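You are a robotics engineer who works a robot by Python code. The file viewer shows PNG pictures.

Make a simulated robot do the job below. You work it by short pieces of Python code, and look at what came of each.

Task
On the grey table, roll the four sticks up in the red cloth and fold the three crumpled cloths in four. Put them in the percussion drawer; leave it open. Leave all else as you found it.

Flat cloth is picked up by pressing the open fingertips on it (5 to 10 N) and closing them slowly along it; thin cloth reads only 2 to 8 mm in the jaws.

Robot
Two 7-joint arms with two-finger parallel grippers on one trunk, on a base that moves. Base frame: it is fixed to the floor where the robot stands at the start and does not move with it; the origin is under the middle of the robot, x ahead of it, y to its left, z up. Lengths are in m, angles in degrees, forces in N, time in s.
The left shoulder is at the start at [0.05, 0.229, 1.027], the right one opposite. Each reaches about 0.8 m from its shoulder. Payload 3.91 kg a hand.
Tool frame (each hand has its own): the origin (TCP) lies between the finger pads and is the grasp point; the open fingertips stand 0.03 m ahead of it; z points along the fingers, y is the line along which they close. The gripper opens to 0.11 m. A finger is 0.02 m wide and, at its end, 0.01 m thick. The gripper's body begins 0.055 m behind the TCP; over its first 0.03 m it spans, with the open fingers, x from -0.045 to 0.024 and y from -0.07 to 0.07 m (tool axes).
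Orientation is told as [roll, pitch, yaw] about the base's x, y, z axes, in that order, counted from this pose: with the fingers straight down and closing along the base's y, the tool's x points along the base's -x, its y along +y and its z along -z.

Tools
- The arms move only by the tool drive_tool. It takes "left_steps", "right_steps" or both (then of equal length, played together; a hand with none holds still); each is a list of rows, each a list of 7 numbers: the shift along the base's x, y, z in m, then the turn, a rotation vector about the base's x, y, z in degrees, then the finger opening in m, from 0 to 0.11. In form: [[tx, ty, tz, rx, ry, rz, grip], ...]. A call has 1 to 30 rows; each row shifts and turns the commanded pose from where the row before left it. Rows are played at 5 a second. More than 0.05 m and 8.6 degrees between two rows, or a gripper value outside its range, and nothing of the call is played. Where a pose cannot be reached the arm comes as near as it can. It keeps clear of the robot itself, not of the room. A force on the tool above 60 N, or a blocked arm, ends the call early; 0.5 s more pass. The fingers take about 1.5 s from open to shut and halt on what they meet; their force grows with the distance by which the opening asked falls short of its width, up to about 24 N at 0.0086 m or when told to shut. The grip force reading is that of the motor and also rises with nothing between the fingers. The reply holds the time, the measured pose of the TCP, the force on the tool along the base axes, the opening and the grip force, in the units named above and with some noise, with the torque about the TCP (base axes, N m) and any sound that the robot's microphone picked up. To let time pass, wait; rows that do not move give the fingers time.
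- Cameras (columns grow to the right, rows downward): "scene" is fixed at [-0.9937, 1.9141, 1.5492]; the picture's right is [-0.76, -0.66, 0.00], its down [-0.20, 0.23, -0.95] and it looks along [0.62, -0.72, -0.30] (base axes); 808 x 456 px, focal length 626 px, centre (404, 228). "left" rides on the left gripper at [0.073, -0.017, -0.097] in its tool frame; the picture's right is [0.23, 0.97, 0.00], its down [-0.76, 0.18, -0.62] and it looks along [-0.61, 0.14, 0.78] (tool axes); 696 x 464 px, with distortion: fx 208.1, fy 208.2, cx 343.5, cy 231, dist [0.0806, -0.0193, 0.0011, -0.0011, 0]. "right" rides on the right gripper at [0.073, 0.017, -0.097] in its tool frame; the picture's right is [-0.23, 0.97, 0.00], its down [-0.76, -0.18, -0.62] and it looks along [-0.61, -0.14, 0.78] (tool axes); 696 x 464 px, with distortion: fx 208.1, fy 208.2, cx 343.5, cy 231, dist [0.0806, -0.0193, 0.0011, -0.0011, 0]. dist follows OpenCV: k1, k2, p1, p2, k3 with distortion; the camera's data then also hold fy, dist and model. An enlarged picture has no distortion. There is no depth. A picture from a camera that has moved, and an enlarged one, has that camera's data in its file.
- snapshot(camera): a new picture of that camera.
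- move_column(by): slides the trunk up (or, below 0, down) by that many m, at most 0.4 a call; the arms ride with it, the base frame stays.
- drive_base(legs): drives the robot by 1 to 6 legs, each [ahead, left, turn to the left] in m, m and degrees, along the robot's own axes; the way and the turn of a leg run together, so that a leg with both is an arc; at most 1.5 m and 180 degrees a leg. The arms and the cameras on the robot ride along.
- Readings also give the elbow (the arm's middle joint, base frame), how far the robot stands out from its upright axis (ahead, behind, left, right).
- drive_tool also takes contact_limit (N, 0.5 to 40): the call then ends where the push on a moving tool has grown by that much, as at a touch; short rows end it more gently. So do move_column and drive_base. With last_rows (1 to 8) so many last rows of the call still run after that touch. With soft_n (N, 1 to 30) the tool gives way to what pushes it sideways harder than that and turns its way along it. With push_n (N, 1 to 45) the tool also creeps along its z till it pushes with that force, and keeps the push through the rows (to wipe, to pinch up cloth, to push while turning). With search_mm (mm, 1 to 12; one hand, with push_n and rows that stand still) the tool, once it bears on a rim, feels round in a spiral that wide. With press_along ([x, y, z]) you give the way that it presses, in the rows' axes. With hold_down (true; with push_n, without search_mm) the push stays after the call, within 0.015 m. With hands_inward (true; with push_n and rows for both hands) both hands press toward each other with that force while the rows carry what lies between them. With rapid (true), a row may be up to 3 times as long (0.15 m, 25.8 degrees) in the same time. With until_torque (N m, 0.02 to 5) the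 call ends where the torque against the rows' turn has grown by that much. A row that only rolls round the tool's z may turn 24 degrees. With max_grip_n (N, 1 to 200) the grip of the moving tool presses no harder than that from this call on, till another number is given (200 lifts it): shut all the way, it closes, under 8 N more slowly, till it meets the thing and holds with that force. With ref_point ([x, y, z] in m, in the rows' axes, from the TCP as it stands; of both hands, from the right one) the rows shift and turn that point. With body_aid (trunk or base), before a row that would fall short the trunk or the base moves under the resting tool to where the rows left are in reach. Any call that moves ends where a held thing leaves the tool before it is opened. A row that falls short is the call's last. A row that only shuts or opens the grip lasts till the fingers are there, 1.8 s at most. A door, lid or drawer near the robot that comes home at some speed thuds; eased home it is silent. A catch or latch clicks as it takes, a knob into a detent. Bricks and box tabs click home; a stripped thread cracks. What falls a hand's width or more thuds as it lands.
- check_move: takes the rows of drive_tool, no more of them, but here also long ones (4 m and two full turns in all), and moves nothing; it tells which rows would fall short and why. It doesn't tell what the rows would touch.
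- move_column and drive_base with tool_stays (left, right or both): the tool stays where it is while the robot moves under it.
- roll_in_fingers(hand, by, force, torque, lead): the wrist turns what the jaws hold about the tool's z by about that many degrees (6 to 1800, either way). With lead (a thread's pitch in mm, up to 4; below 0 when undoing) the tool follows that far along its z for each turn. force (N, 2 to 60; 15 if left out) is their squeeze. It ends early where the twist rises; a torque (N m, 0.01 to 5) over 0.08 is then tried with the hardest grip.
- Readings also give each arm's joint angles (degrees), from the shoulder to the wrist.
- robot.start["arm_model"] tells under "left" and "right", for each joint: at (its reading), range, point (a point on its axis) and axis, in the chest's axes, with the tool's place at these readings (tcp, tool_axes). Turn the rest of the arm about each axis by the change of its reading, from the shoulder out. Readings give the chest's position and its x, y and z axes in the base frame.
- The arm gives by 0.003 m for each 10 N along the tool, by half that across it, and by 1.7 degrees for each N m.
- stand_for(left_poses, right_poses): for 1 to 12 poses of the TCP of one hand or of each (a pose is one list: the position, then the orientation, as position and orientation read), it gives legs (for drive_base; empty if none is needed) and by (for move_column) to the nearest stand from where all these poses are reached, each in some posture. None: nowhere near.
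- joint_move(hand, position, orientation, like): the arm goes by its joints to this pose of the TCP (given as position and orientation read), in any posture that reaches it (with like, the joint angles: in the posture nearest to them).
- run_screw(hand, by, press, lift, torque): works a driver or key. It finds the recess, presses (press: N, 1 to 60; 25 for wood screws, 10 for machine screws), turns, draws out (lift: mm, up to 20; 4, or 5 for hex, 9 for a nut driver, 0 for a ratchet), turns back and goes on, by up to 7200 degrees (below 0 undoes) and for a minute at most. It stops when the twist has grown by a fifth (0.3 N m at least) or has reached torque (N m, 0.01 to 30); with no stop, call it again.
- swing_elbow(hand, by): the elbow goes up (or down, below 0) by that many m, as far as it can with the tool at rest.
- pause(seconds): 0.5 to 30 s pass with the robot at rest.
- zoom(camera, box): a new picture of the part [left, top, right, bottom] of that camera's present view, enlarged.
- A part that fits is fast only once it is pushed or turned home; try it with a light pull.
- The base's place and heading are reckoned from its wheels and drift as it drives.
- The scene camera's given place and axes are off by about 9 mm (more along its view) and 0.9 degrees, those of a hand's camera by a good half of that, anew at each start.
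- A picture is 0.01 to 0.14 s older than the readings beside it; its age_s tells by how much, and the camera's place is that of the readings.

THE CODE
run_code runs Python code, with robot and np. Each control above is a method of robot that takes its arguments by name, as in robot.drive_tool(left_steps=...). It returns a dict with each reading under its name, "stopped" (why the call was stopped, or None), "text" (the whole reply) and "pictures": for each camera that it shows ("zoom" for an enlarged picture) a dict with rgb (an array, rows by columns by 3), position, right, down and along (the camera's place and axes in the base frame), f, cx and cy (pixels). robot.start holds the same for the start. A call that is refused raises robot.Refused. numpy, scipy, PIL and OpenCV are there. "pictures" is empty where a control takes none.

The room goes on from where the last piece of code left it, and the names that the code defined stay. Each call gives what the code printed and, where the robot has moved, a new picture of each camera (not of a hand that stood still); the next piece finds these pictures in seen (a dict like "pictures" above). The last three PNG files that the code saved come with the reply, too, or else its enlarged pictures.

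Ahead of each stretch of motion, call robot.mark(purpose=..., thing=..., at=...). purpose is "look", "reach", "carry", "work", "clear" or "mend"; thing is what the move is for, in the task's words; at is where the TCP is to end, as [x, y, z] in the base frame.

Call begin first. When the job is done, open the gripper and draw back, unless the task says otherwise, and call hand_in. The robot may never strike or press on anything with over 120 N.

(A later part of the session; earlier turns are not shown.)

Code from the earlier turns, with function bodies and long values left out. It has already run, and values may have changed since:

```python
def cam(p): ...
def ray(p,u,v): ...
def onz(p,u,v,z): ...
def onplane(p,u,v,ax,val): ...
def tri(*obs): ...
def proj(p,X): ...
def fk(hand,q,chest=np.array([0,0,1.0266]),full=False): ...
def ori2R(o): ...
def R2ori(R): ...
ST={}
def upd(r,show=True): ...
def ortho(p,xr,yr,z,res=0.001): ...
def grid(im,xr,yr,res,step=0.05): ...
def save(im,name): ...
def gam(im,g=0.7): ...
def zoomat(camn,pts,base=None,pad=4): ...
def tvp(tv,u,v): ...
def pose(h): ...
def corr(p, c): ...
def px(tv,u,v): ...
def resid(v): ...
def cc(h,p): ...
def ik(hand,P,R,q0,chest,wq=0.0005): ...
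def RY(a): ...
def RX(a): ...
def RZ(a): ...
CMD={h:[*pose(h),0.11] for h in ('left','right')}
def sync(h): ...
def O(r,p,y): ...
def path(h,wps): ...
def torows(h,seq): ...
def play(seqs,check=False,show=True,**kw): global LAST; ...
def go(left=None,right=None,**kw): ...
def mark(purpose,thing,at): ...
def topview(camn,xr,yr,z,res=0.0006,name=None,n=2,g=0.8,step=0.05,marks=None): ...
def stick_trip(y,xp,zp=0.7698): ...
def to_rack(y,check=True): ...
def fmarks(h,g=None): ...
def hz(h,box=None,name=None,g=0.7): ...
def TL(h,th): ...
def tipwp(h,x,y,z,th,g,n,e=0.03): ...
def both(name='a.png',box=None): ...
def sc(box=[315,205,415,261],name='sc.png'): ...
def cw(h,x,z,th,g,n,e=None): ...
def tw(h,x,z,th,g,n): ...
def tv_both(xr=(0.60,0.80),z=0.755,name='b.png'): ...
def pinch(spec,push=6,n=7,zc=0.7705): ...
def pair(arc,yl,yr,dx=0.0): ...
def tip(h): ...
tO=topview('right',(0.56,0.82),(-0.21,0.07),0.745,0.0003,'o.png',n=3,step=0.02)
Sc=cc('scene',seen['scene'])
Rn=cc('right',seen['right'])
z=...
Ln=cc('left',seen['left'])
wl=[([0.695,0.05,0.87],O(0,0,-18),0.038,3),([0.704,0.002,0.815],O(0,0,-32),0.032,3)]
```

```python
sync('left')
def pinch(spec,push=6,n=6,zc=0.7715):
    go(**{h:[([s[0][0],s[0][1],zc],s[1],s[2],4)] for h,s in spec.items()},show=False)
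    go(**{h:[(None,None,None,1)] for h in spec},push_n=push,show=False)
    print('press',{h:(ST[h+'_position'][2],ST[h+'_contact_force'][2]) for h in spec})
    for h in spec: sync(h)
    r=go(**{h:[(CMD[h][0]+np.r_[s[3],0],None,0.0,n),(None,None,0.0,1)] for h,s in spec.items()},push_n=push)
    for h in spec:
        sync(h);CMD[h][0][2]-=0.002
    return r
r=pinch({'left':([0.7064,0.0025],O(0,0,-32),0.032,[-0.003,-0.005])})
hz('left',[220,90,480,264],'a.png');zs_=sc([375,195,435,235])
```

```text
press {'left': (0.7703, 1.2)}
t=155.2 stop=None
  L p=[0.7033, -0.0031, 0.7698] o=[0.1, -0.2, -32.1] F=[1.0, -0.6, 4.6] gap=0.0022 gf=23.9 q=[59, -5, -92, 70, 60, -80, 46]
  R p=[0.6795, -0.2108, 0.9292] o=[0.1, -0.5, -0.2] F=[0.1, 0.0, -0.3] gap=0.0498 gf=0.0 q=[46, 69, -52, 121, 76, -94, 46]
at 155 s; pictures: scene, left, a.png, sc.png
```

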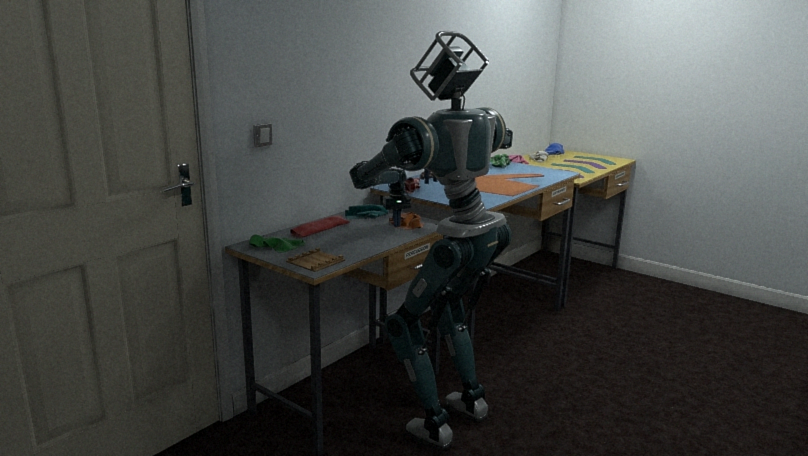

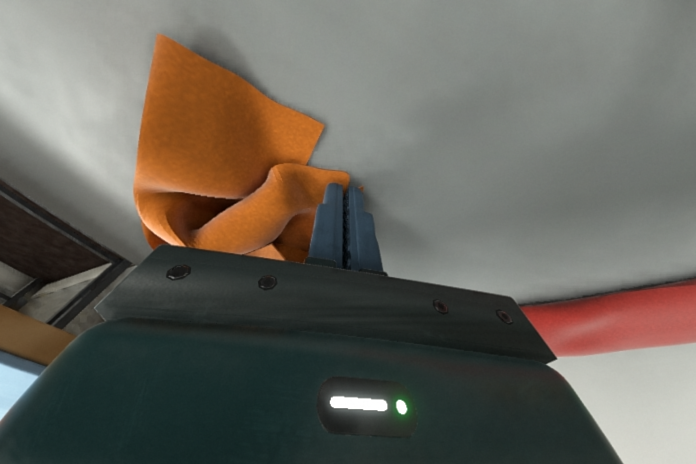

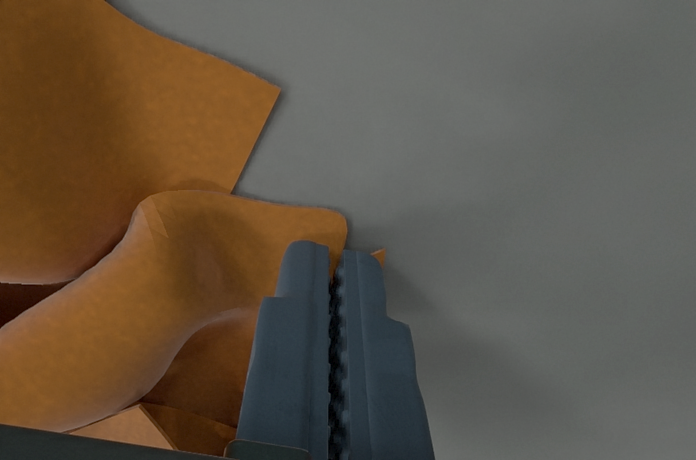

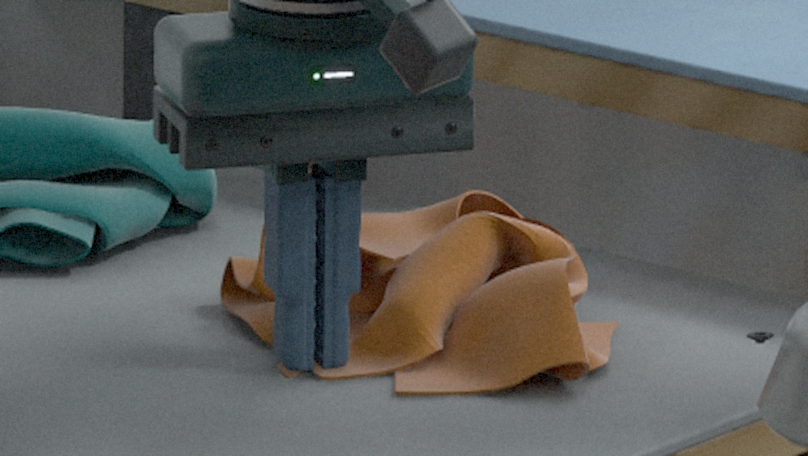

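```python
wl=[([0.708,0.01,0.79],None,None,2),([0.73,0.07,0.815],O(0,0,-25),None,3),([0.745,0.125,0.82],O(0,0,-20),None,3)]
wr=[([0.675,-0.19,0.925],O(0,0,10),0.045,2),([0.665,-0.11,0.895],O(0,0,30),0.036,3),([0.66,-0.06,0.86],O(0,0,45),0.032,3)]
go(left=wl,right=wr,check=True)
mark('work','orange cloth',wl[-1][0])
r=go(left=wl,right=wr)
tA=topview('right',(0.56,0.82),(-0.15,0.16),0.738,0.0004,'o.png',n=2,step=0.02,marks=fmarks('right'));zs_=sc([355,190,445,240])
```

```text
left rows 8 max step 0.026 2.4
right rows 8 max step 0.033 6.7
every row is in reach
t=157.4 stop=None
  L p=[0.7449, 0.1256, 0.8201] o=[-0.1, 0.2, -19.8] F=[0.2, -0.3, 0.1] gap=0.0021 gf=24.1 q=[63, 17, -86, 88, 65, -85, 51]
  R p=[0.6598, -0.0598, 0.8606] o=[-0.2, 0.0, 44.9] F=[0.0, 0.0, 0.0] gap=0.0318 gf=0.0 q=[47, 44, -67, 122, 60, -97, 24]
at 158 s; pictures: scene, right, left, o.png, sc.png
```

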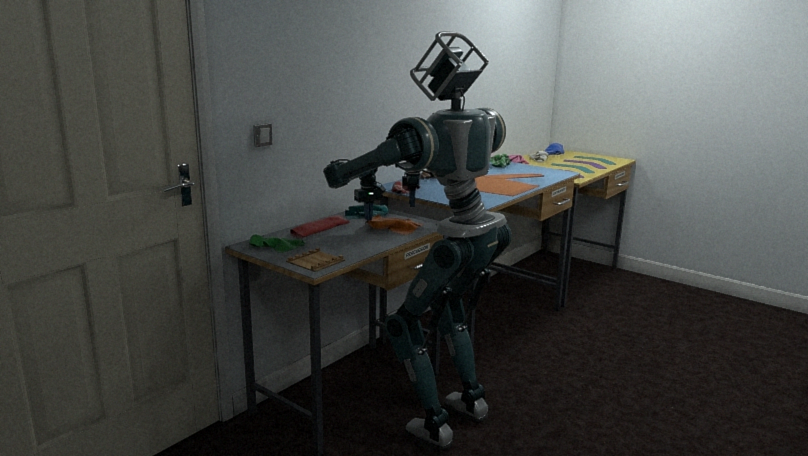

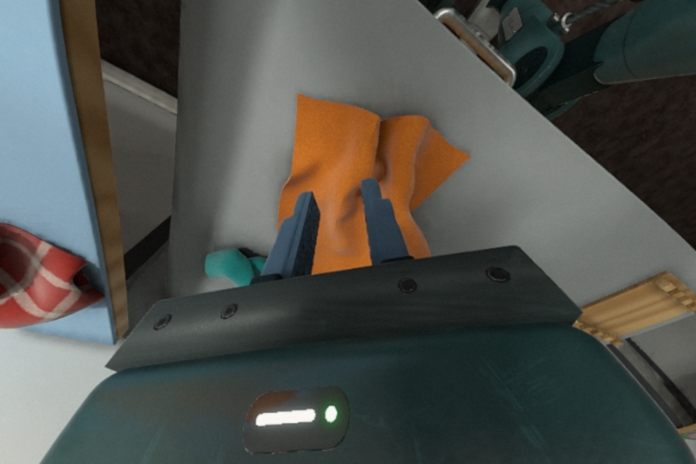

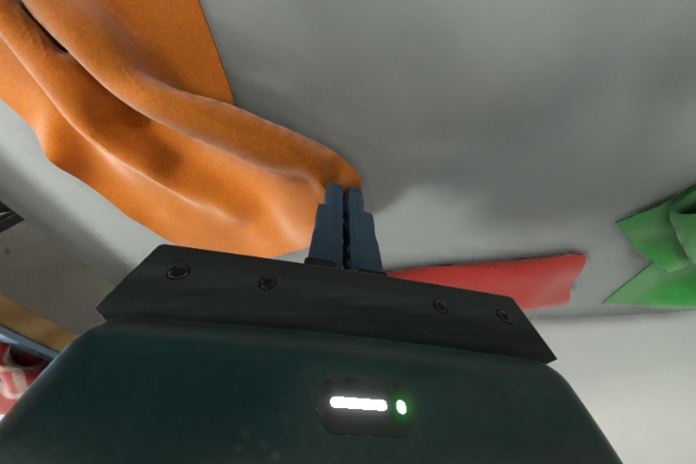

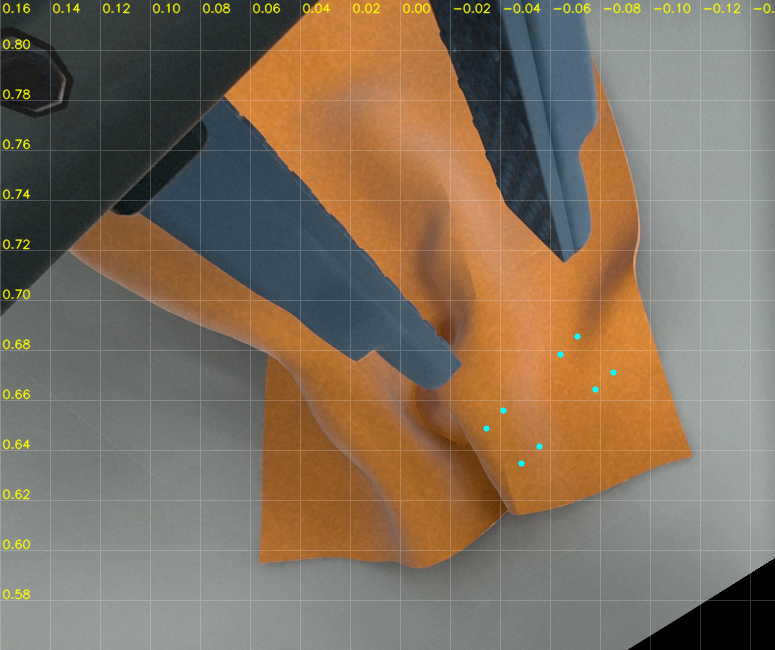

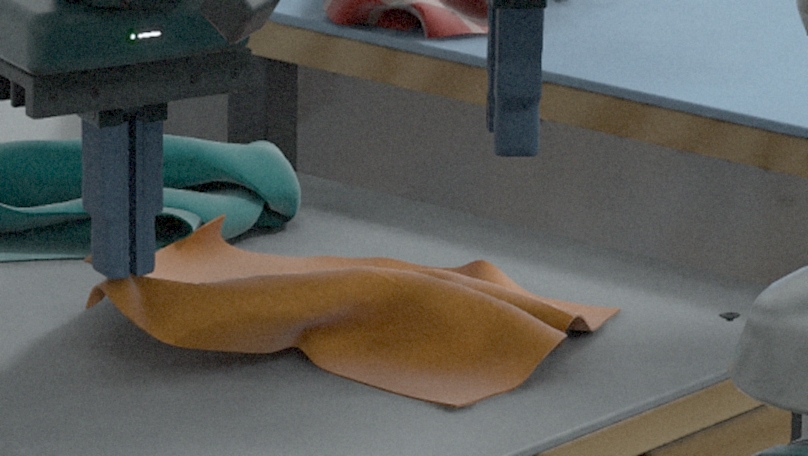

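```python
tB=topview('left',(0.56,0.92),(-0.18,0.22),0.74,0.0005,'ol.png',n=3,step=0.02,marks=fmarks('left'))
tA=topview('right',(0.56,0.92),(-0.18,0.22),0.74,0.0005,'o.png',n=3,step=0.02)
```

```text
at 158 s; pictures: ol.png, o.png
```

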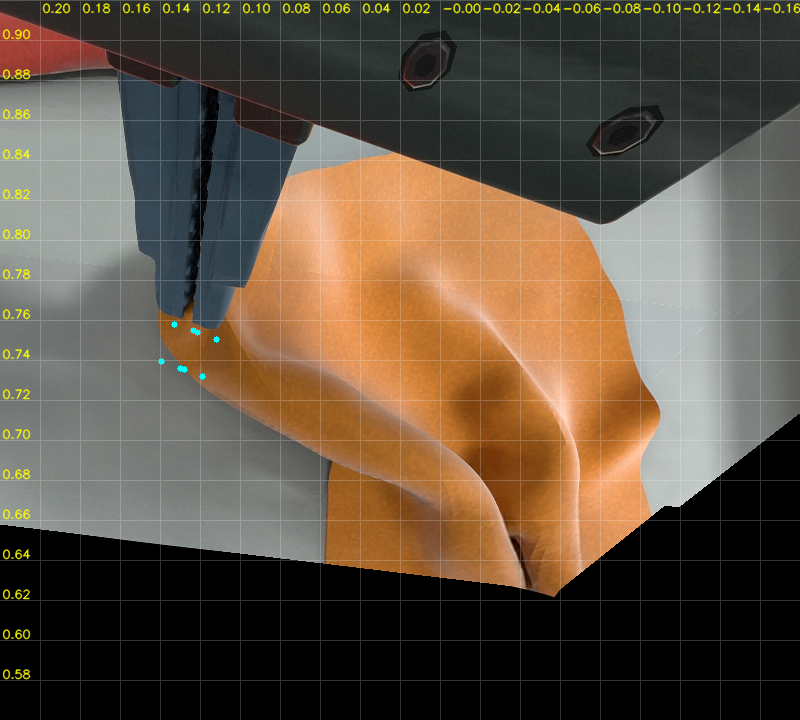

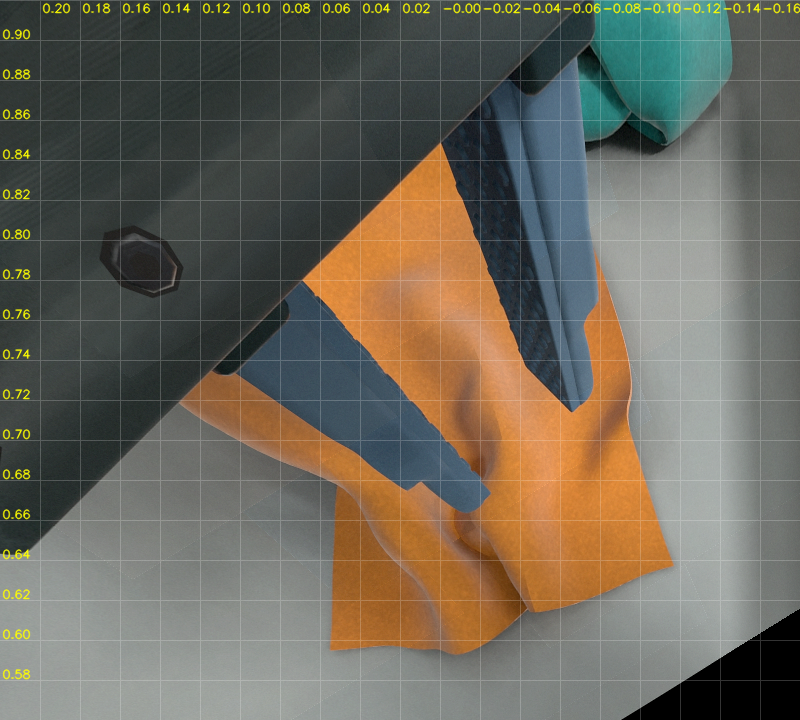

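```python
for h in ('left','right'): sync(h)
wl=[([0.762,0.14,0.82],O(0,0,-22),None,6)]
wr=[([0.63,0.0,0.85],O(0,0,68),None,3),([0.614,0.043,0.805],O(0,0,89),0.032,3)]
go(left=wl,right=wr,check=True)
mark('reach','orange cloth',[0.614,0.043,0.77])
r=go(left=wl,right=wr)
tA=topview('right',(0.55,0.73),(-0.05,0.13),0.738,0.0003,'o.png',n=2,step=0.02,marks=fmarks('right'))
```

```text
left rows 6 max step 0.004 0.4
right rows 6 max step 0.025 7.7
every row is in reach
t=159.2 stop=None
  L p=[0.7627, 0.1406, 0.8198] o=[0.4, 0.1, -22.0] F=[0.0, -0.4, 0.2] gap=0.0021 gf=24.3 q=[64, 18, -86, 86, 66, -85, 46]
  R p=[0.6136, 0.043, 0.8043] o=[0.1, 0.3, 89.3] F=[0.0, -0.1, -0.2] gap=0.0318 gf=0.1 q=[48, 27, -84, 116, 51, -94, -4]
at 159 s; pictures: scene, right, left, o.png
```

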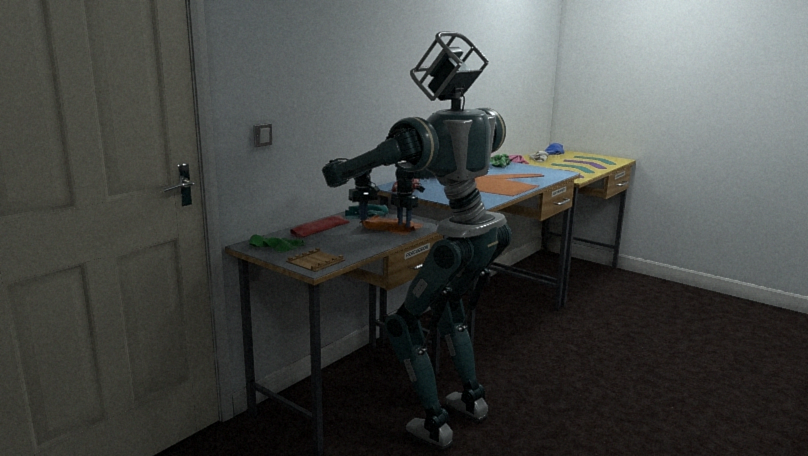

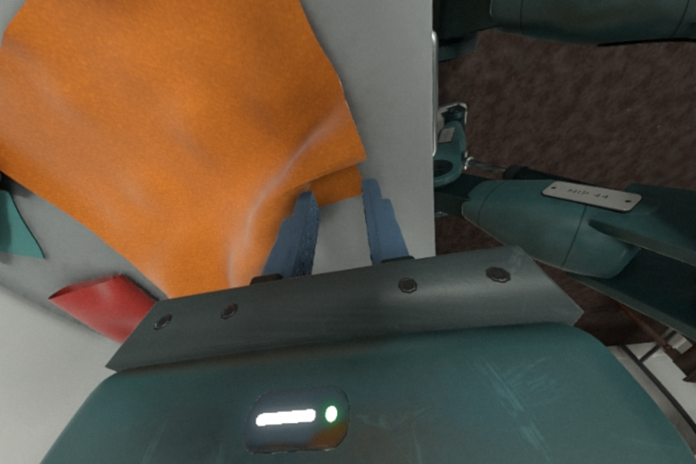

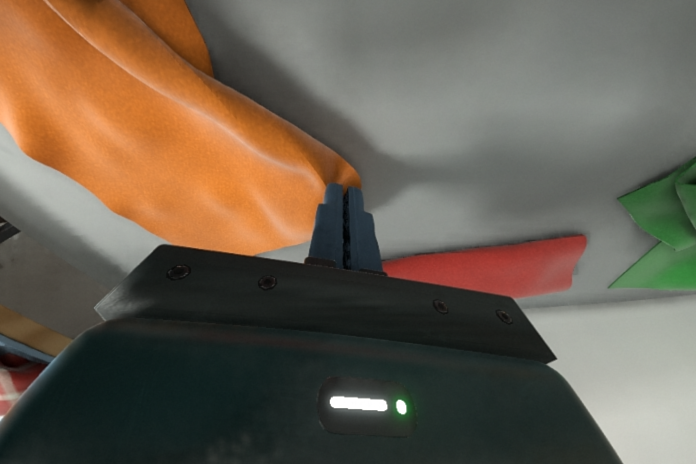

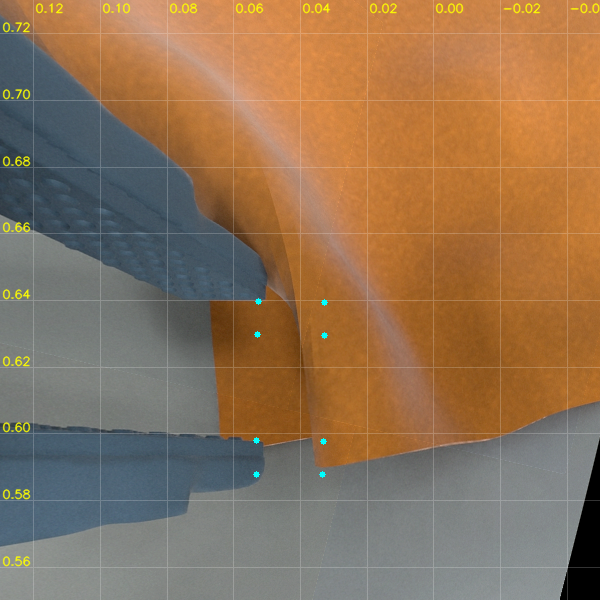

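```python
sync('right')
r=pinch({'right':([0.6145,0.0535],O(0,0,93),0.032,[0.004,0.0])},zc=0.7705)
hz('right',[220,90,480,264],'a.png');zs_=sc([355,190,445,240])
```

```text
press {'right': (0.771, 4.6)}
t=167.9 stop=None
  L p=[0.7625, 0.1406, 0.8199] o=[0.4, 0.1, -22.0] F=[-0.1, -0.3, 0.0] gap=0.0021 gf=24.1 q=[64, 18, -86, 86, 66, -85, 46]
  R p=[0.6185, 0.0535, 0.7709] o=[0.3, -0.5, 93.0] F=[-0.6, 0.7, 4.4] gap=0.0076 gf=4.2 q=[47, 25, -87, 110, 49, -88, -9]
at 168 s; pictures: scene, right, a.png, sc.png
```

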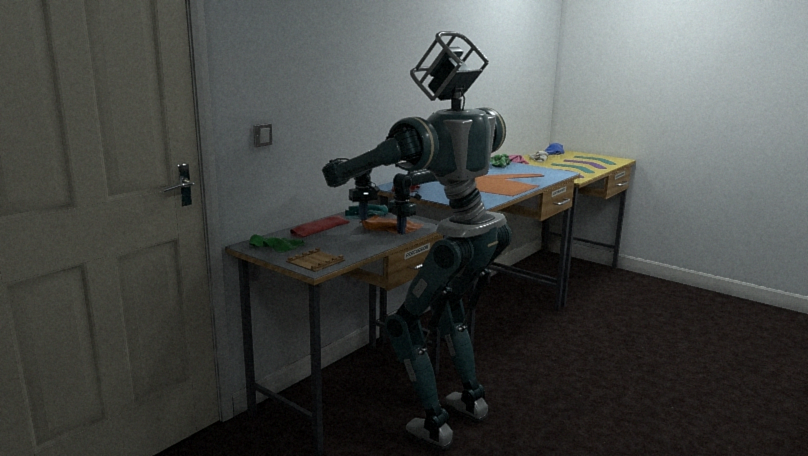

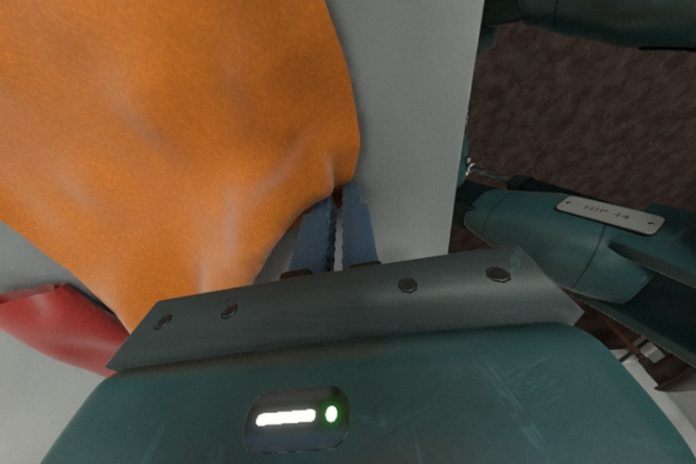

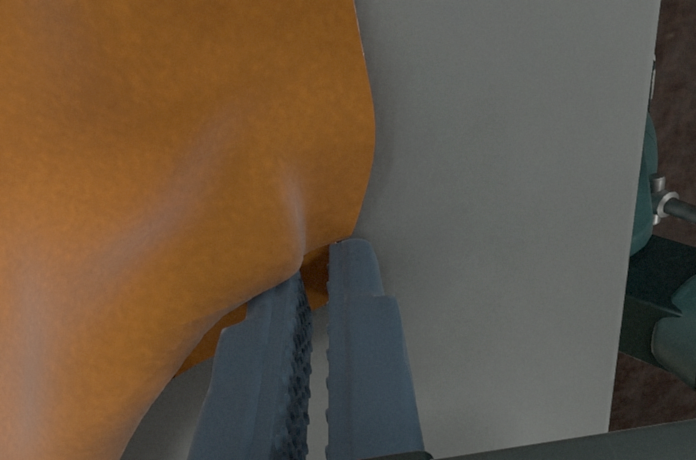

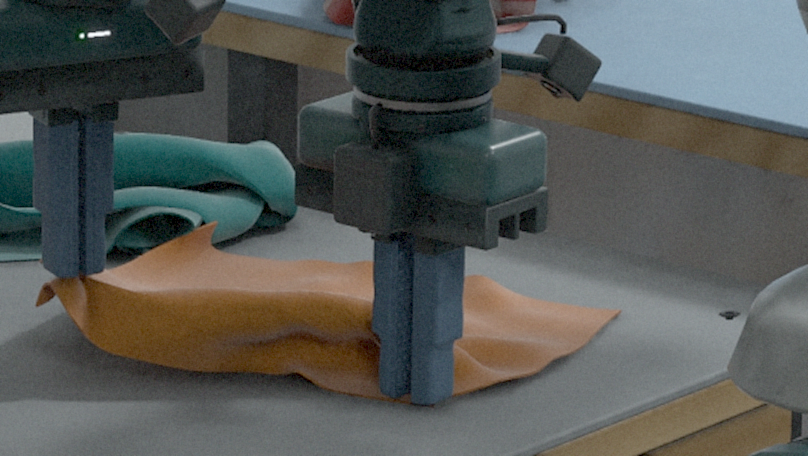

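```python
print(LAST['text'])
r=go(right=[(None,None,0.0,1)],max_grip_n=200)
```

```text
time: 167.9
left_position: [0.7625, 0.1406, 0.8199]
left_orientation: [0.4, 0.1, -22.0]
left_contact_force: [-0.1, -0.3, 0.0]
left_moment: [0.04, -0.02, -0.01]
left_finger_gap: 0.0021
left_finger_force: 24.1
left_joint angles: [64.1, 18.5, -85.7, 85.7, 65.6, -84.6, 45.8]
left_elbow: [0.6329, 0.408, 1.0481]
right_position: [0.6185, 0.0535, 0.7709]
right_orientation: [0.3, -0.5, 93.0]
right_contact_force: [-0.6, 0.7, 4.4]
right_moment: [-0.04, 0.04, -0.02]
right_finger_gap: 0.0076
right_finger_force: 4.2
right_joint angles: [46.9, 25.3, -86.6, 109.7, 48.7, -88.2, -9.4]
right_elbow: [0.5712, -0.2439, 0.982]
right joints allow a turn about the tool's z of: [220.0, -190.0]
trunk travel left (down, up): [-0.398, 0.105]
robot x, y, heading: [0.3131, 0.0994, -0.4]
stands out: [0.5, 0.3, 0.37, 0.4]
chest position: [0.3104, 0.1006, 1.178]
chest axes: [[1.0, -0.0041, 0.0004], [0.0041, 1.0, -0.0001], [-0.0004, 0.0001, 1.0]]
t=168.2 stop=None
  L p=[0.7625, 0.1406, 0.8199] o=[0.4, 0.1, -22.0] F=[0.2, -0.5, 0.1] gap=0.0021 gf=23.6 q=[64, 18, -86, 86, 66, -85, 46]
  R p=[0.6186, 0.0535, 0.7708] o=[0.3, -0.5, 93.0] F=[-1.0, 0.5, 4.9] gap=0.0076 gf=4.2 q=[47, 25, -87, 110, 49, -88, -9]
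  off right [0.1 0.  1.9] 0.0
at 168 s; pictures: scene
```

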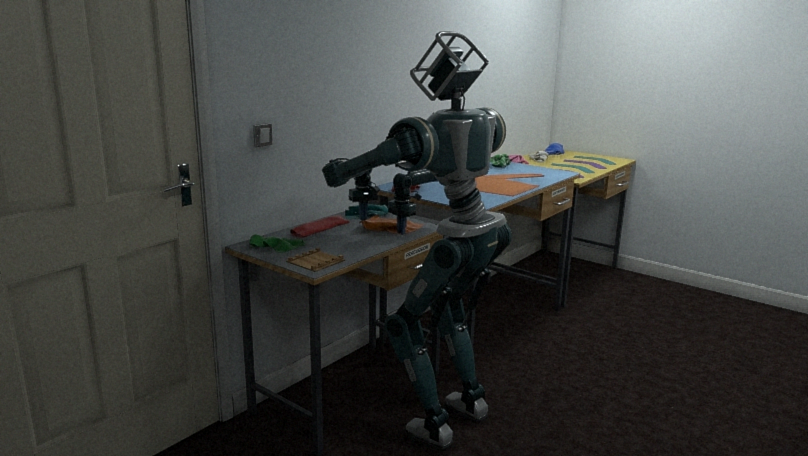

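```python
mark('work','orange cloth',[0.63,0.02,0.85])
wl=[([0.755,0.15,0.86],O(0,0,-18),None,5)]
wr=[([0.619,0.052,0.79],None,None,2),([0.625,0.03,0.845],O(0,0,108),None,3)]
r=go(left=wl,right=wr)
both(box=[160,0,540,264]);zs_=sc([345,175,455,237])
```

```text
t=169.7 stop=None
  L p=[0.7554, 0.15, 0.8597] o=[0.1, 0.1, -18.0] F=[-0.1, 0.1, -0.4] gap=0.0021 gf=24.0 q=[66, 22, -83, 92, 68, -89, 52]
  R p=[0.6252, 0.0292, 0.8451] o=[-0.3, 0.1, 108.0] F=[-0.1, 0.4, -0.3] gap=0.0018 gf=23.5 q=[55, 30, -83, 120, 58, -95, -22]
at 170 s; pictures: scene, right, left, a.png, sc.png
```

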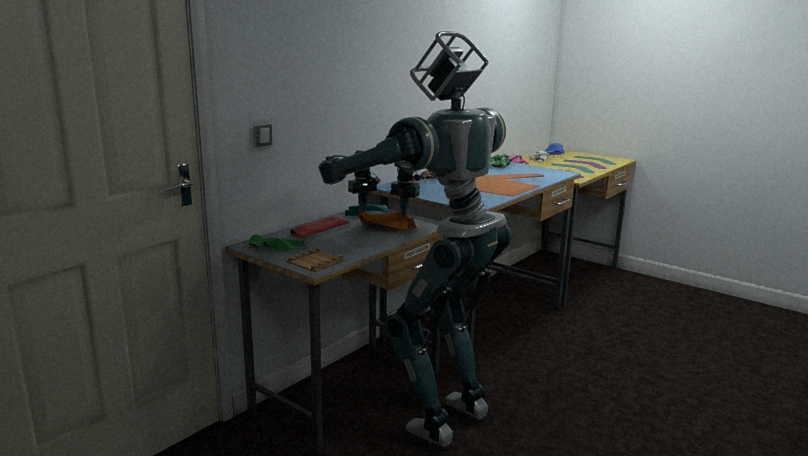

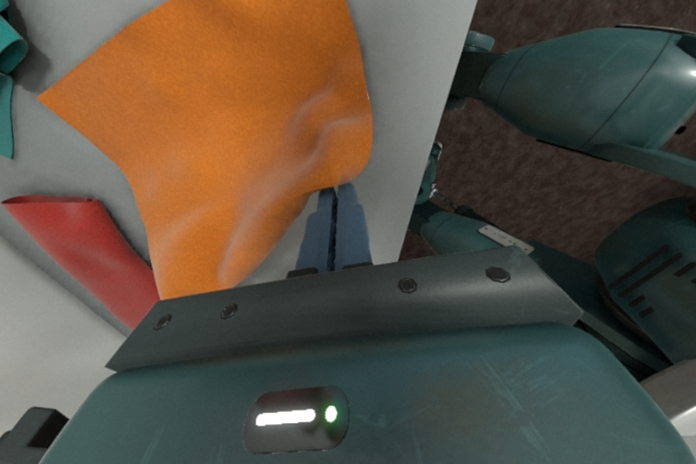

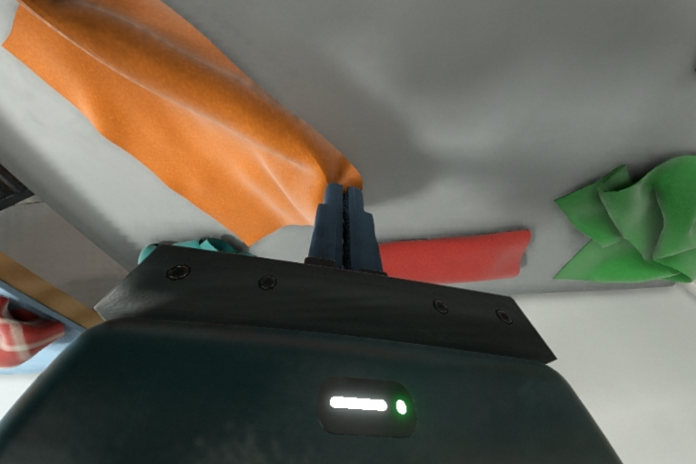

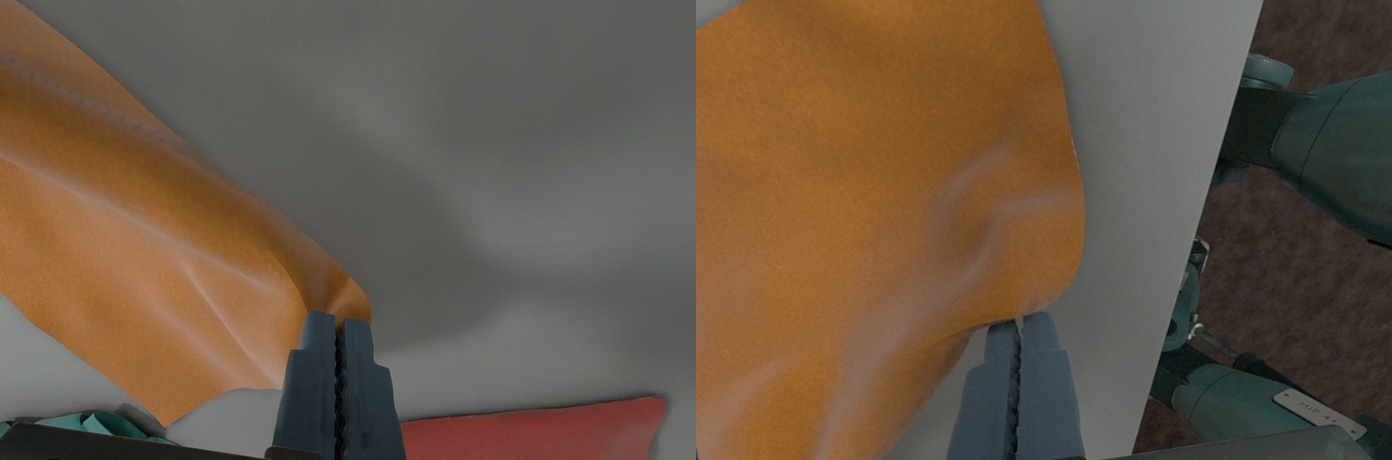

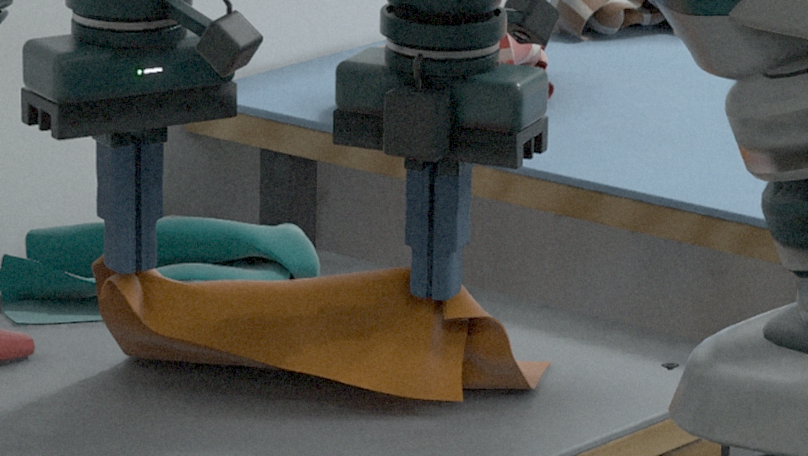

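```python
zs_=sc([352,200,422,240])
tA=topview('right',(0.55,0.88),(-0.16,0.2),0.74,0.0005,'o.png',n=3,step=0.02,marks=fmarks('right'))
```

```text
at 170 s; pictures: sc.png, o.png
```

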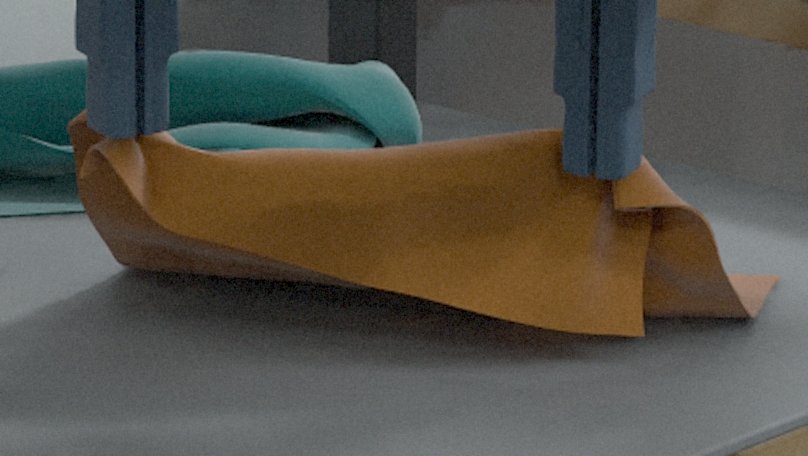

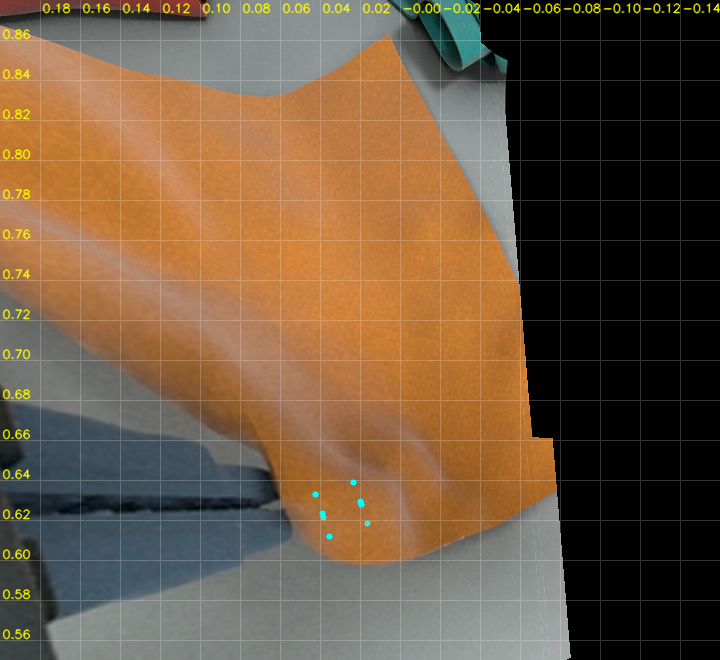

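```python
for h in ('left','right'): sync(h)
wl=[([0.765,0.20,0.85],O(0,0,-20),None,3),([0.775,0.185,0.80],O(0,0,-25),None,5),(None,None,None,6)]
wr=[([0.622,0.088,0.842],O(0,0,108),None,3),([0.621,0.07,0.812],None,None,2),([0.622,0.025,0.780],None,None,3),([0.623,0.018,0.782],None,0.02,2),([0.622,0.02,0.815],None,0.032,2),([0.62,0.055,0.82],None,0.032,2)]
go(left=wl,right=wr,check=True)
mark('mend','orange cloth',[0.62,0.08,0.77])
r=go(left=wl,right=wr)
zs_=sc([345,195,435,245])
tA=topview('right',(0.54,0.76),(-0.03,0.19),0.738,0.0003,'o.png',n=2,step=0.02,marks=fmarks('right'))
```

```text
left rows 14 max step 0.024 1.0
right rows 14 max step 0.032 0.1
every row is in reach
t=173.6 stop=None
  L p=[0.7753, 0.1856, 0.8004] o=[0.1, -0.1, -24.7] F=[-0.1, 0.1, -0.1] gap=0.0021 gf=23.9 q=[63, 24, -86, 85, 66, -81, 38]
  R p=[0.6202, 0.0554, 0.82] o=[0.0, 0.1, 107.8] F=[0.1, 0.0, -0.5] gap=0.0320 gf=0.0 q=[53, 25, -86, 115, 55, -93, -20]
at 174 s; pictures: scene, right, left, sc.png, o.png
```

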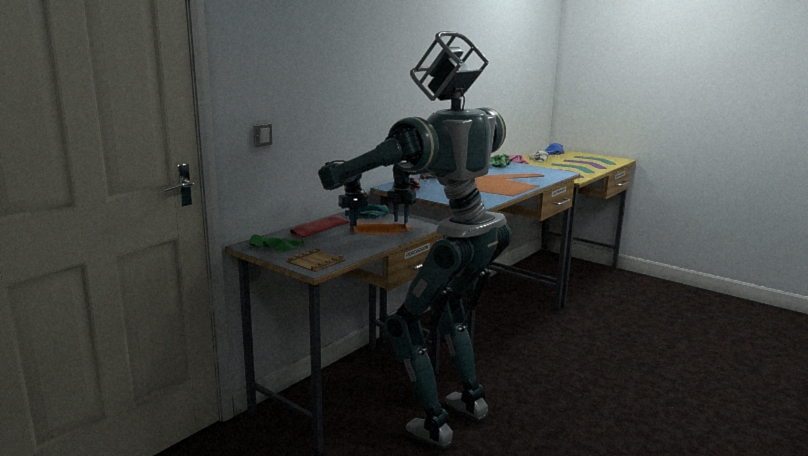

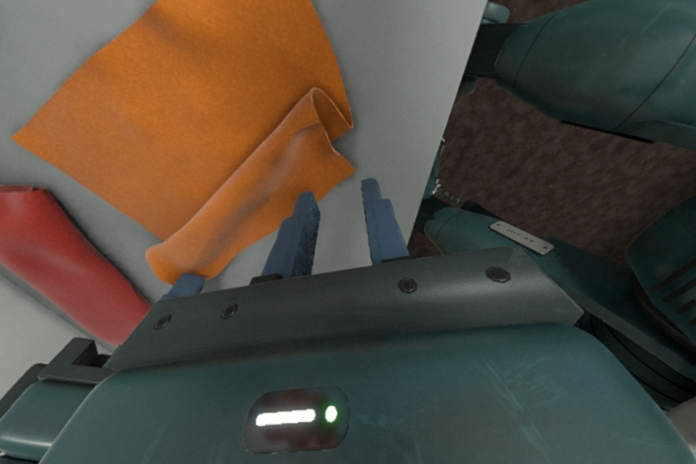

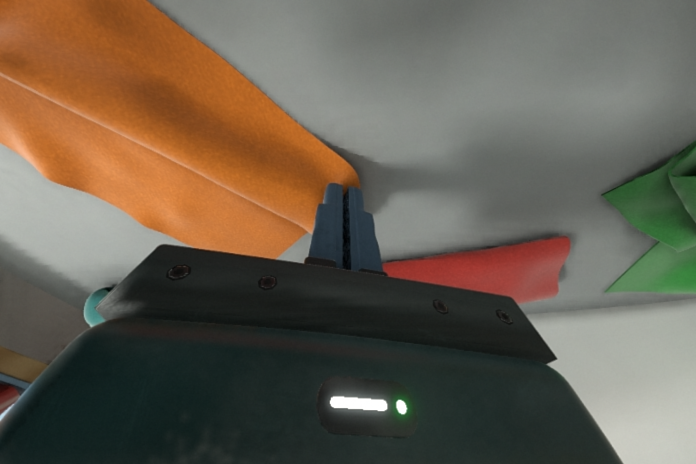

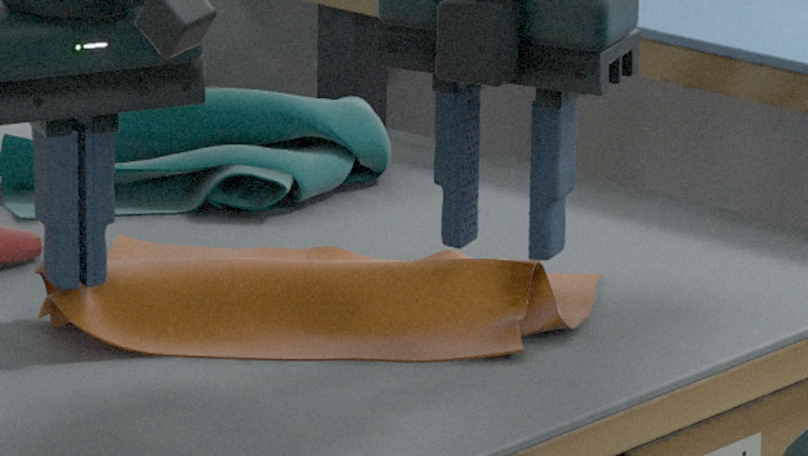

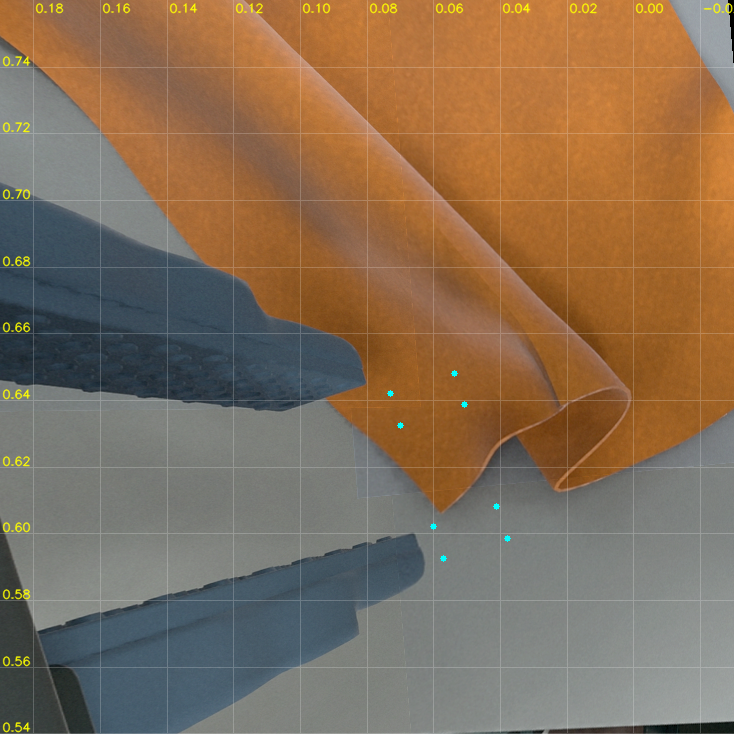

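```python
def pinch(spec,push=6,zc=0.770,hover=None):
    w={}
    for h,s in spec.items():
        w[h]=([([s[0][0],s[0][1],hover],s[1],s[2],s[4] if len(s)>4 else 4)] if hover else [])+[([s[0][0],s[0][1],zc],s[1],s[2],3)]
    go(**w,show=False)
    go(**{h:[(None,None,None,2)] for h in spec},push_n=push,show=False)
    print('press',{h:(ST[h+'_position'][2],ST[h+'_contact_force'][2]) for h in spec})
    for h in spec: sync(h)
    r=go(**{h:[(CMD[h][0]+np.r_[s[3],0]*0.7,None,0.012,4),(CMD[h][0]+np.r_[s[3],0],None,0.0,1),(None,None,0.0,2)] for h,s in spec.items()},push_n=push)
    for h in spec:
        sync(h);CMD[h][0][2]-=0.002
    return r
sync('right')
mark('reach','orange cloth',[0.6237,0.0686,0.77])
r=pinch({'right':([0.6237,0.0686],O(0,0,135),0.032,[0.004,0.004])},hover=0.80)
hz('right',[220,90,480,264],'a.png');zs_=sc([345,195,435,245])
```

```text
press {'right': (0.7699, 4.4)}
t=178.1 stop=None
  L p=[0.775, 0.1847, 0.8005] o=[0.1, -0.1, -24.7] F=[-0.1, -0.1, -0.1] gap=0.0021 gf=24.1 q=[63, 24, -86, 85, 66, -81, 38]
  R p=[0.6276, 0.0723, 0.7704] o=[-0.1, -0.2, 135.1] F=[-1.1, -0.5, 5.9] gap=0.0000 gf=18.9 q=[54, 22, -94, 106, 53, -84, -48]
at 178 s; pictures: scene, right, a.png, sc.png
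```

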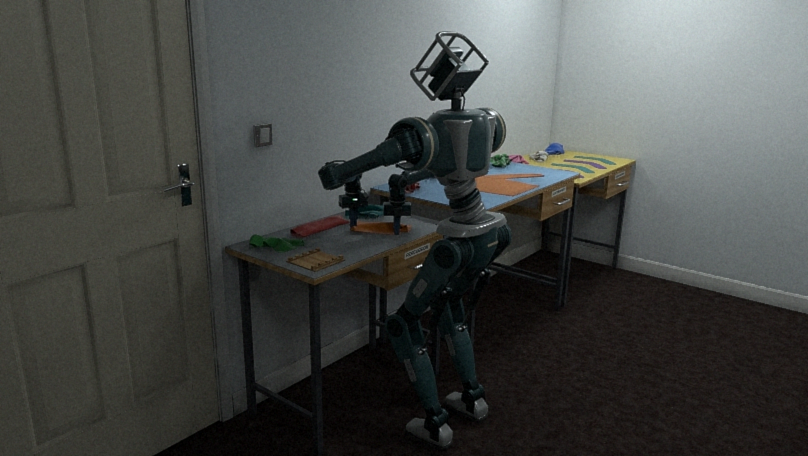

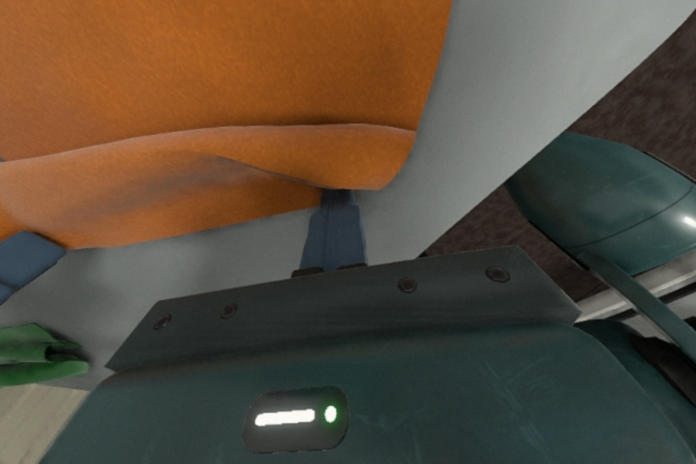

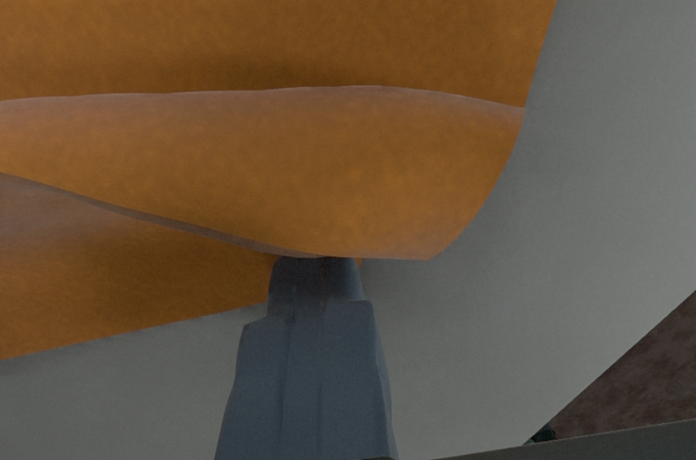

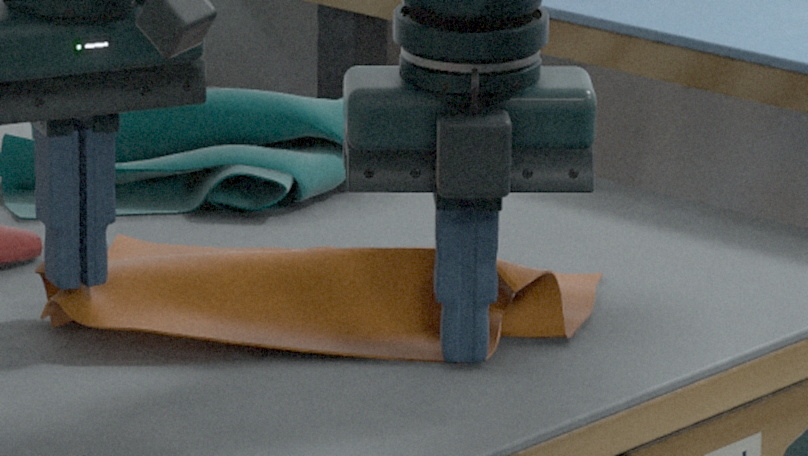

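```python
for h in ('left','right'): sync(h)
d=np.array([-0.03,0.07,0])
pl,pr=CMD['left'][0],CMD['right'][0]
mark('mend','orange cloth',pr+d)
r=go(left=[(pl+d+[0,0,-0.012],O(0,0,-35),None,8)],right=[(pr+d,None,None,8)])
zs_=sc([335,195,435,251]);hz('right',[160,0,540,264],'a.png')
```

```text
t=180.2 stop=None
  L p=[0.7447, 0.2551, 0.7884] o=[0.0, 0.1, -35.3] F=[0.0, -0.1, -0.1] gap=0.0021 gf=23.5 q=[60, 37, -87, 96, 65, -78, 26]
  R p=[0.5979, 0.1423, 0.7706] o=[-0.2, 0.0, 135.1] F=[0.6, -0.6, 7.3] gap=0.0000 gf=18.9 q=[52, 9, -95, 101, 51, -87, -41]
at 180 s; pictures: scene, right, left, sc.png, a.png
```

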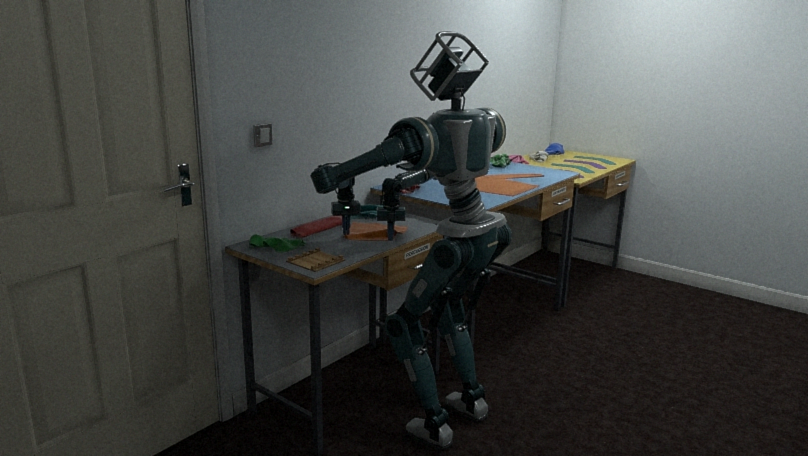

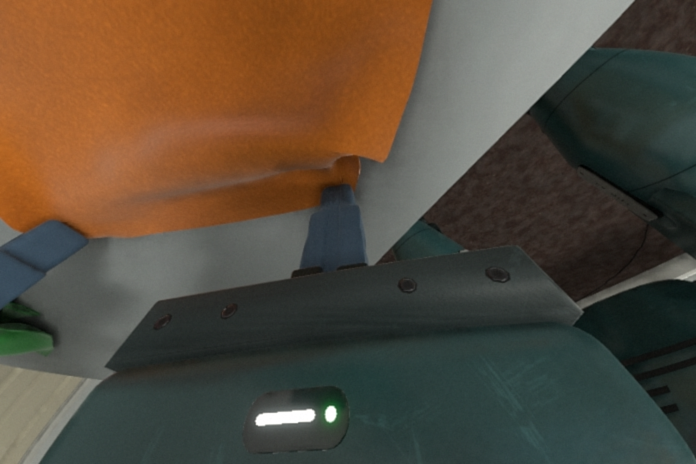

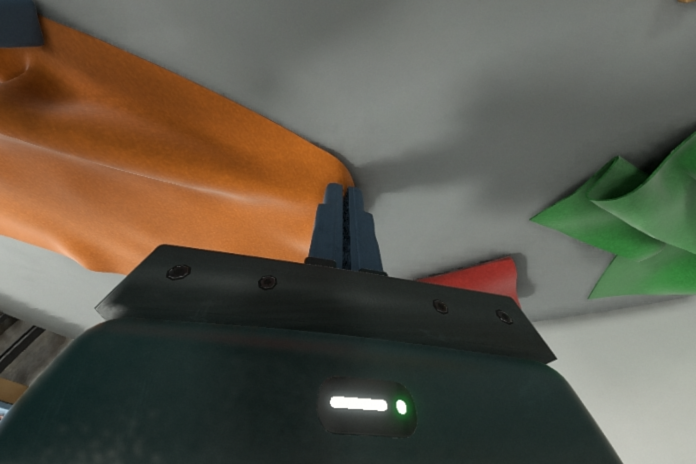

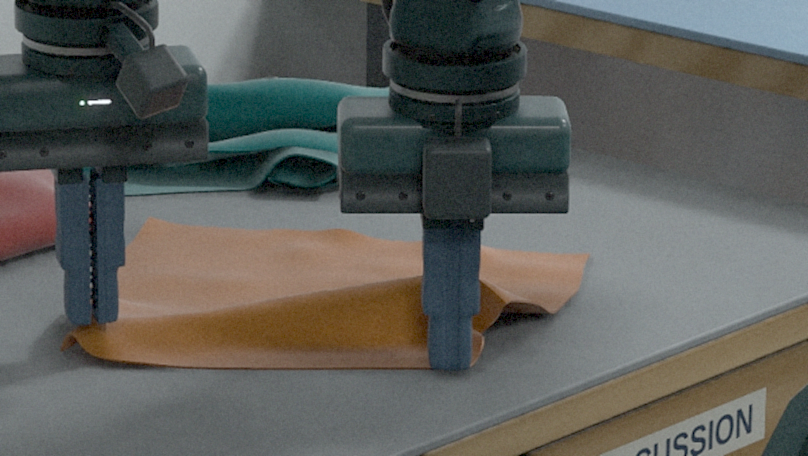

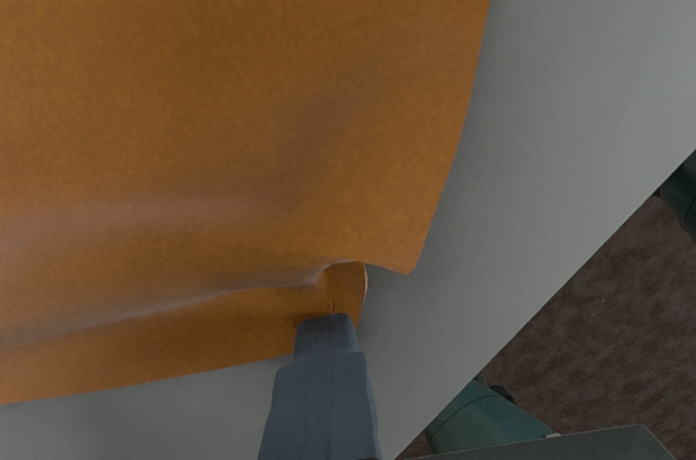

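```python
zr=cc('right',hz('right',[160,0,540,264]))
print(tri((zr,411,272),(zs_,505,303)))
print(tri((zr,322,272),(zs_,478,280)))
tA=topview('right',(0.54,0.90),(-0.10,0.30),0.738,0.0005,'o.png',n=3,step=0.02,marks=fmarks('right'))
tB=topview('left',(0.54,0.90),(-0.10,0.30),0.738,0.0005,'ol.png',n=3,step=0.02,marks=fmarks('left'))
```

```text
(array([0.5951, 0.1035, 0.7585]), [0.0011, 0.0011])
(array([0.6144, 0.1102, 0.7682]), [0.0041, 0.0041])
at 180 s; pictures: o.png, ol.png
```

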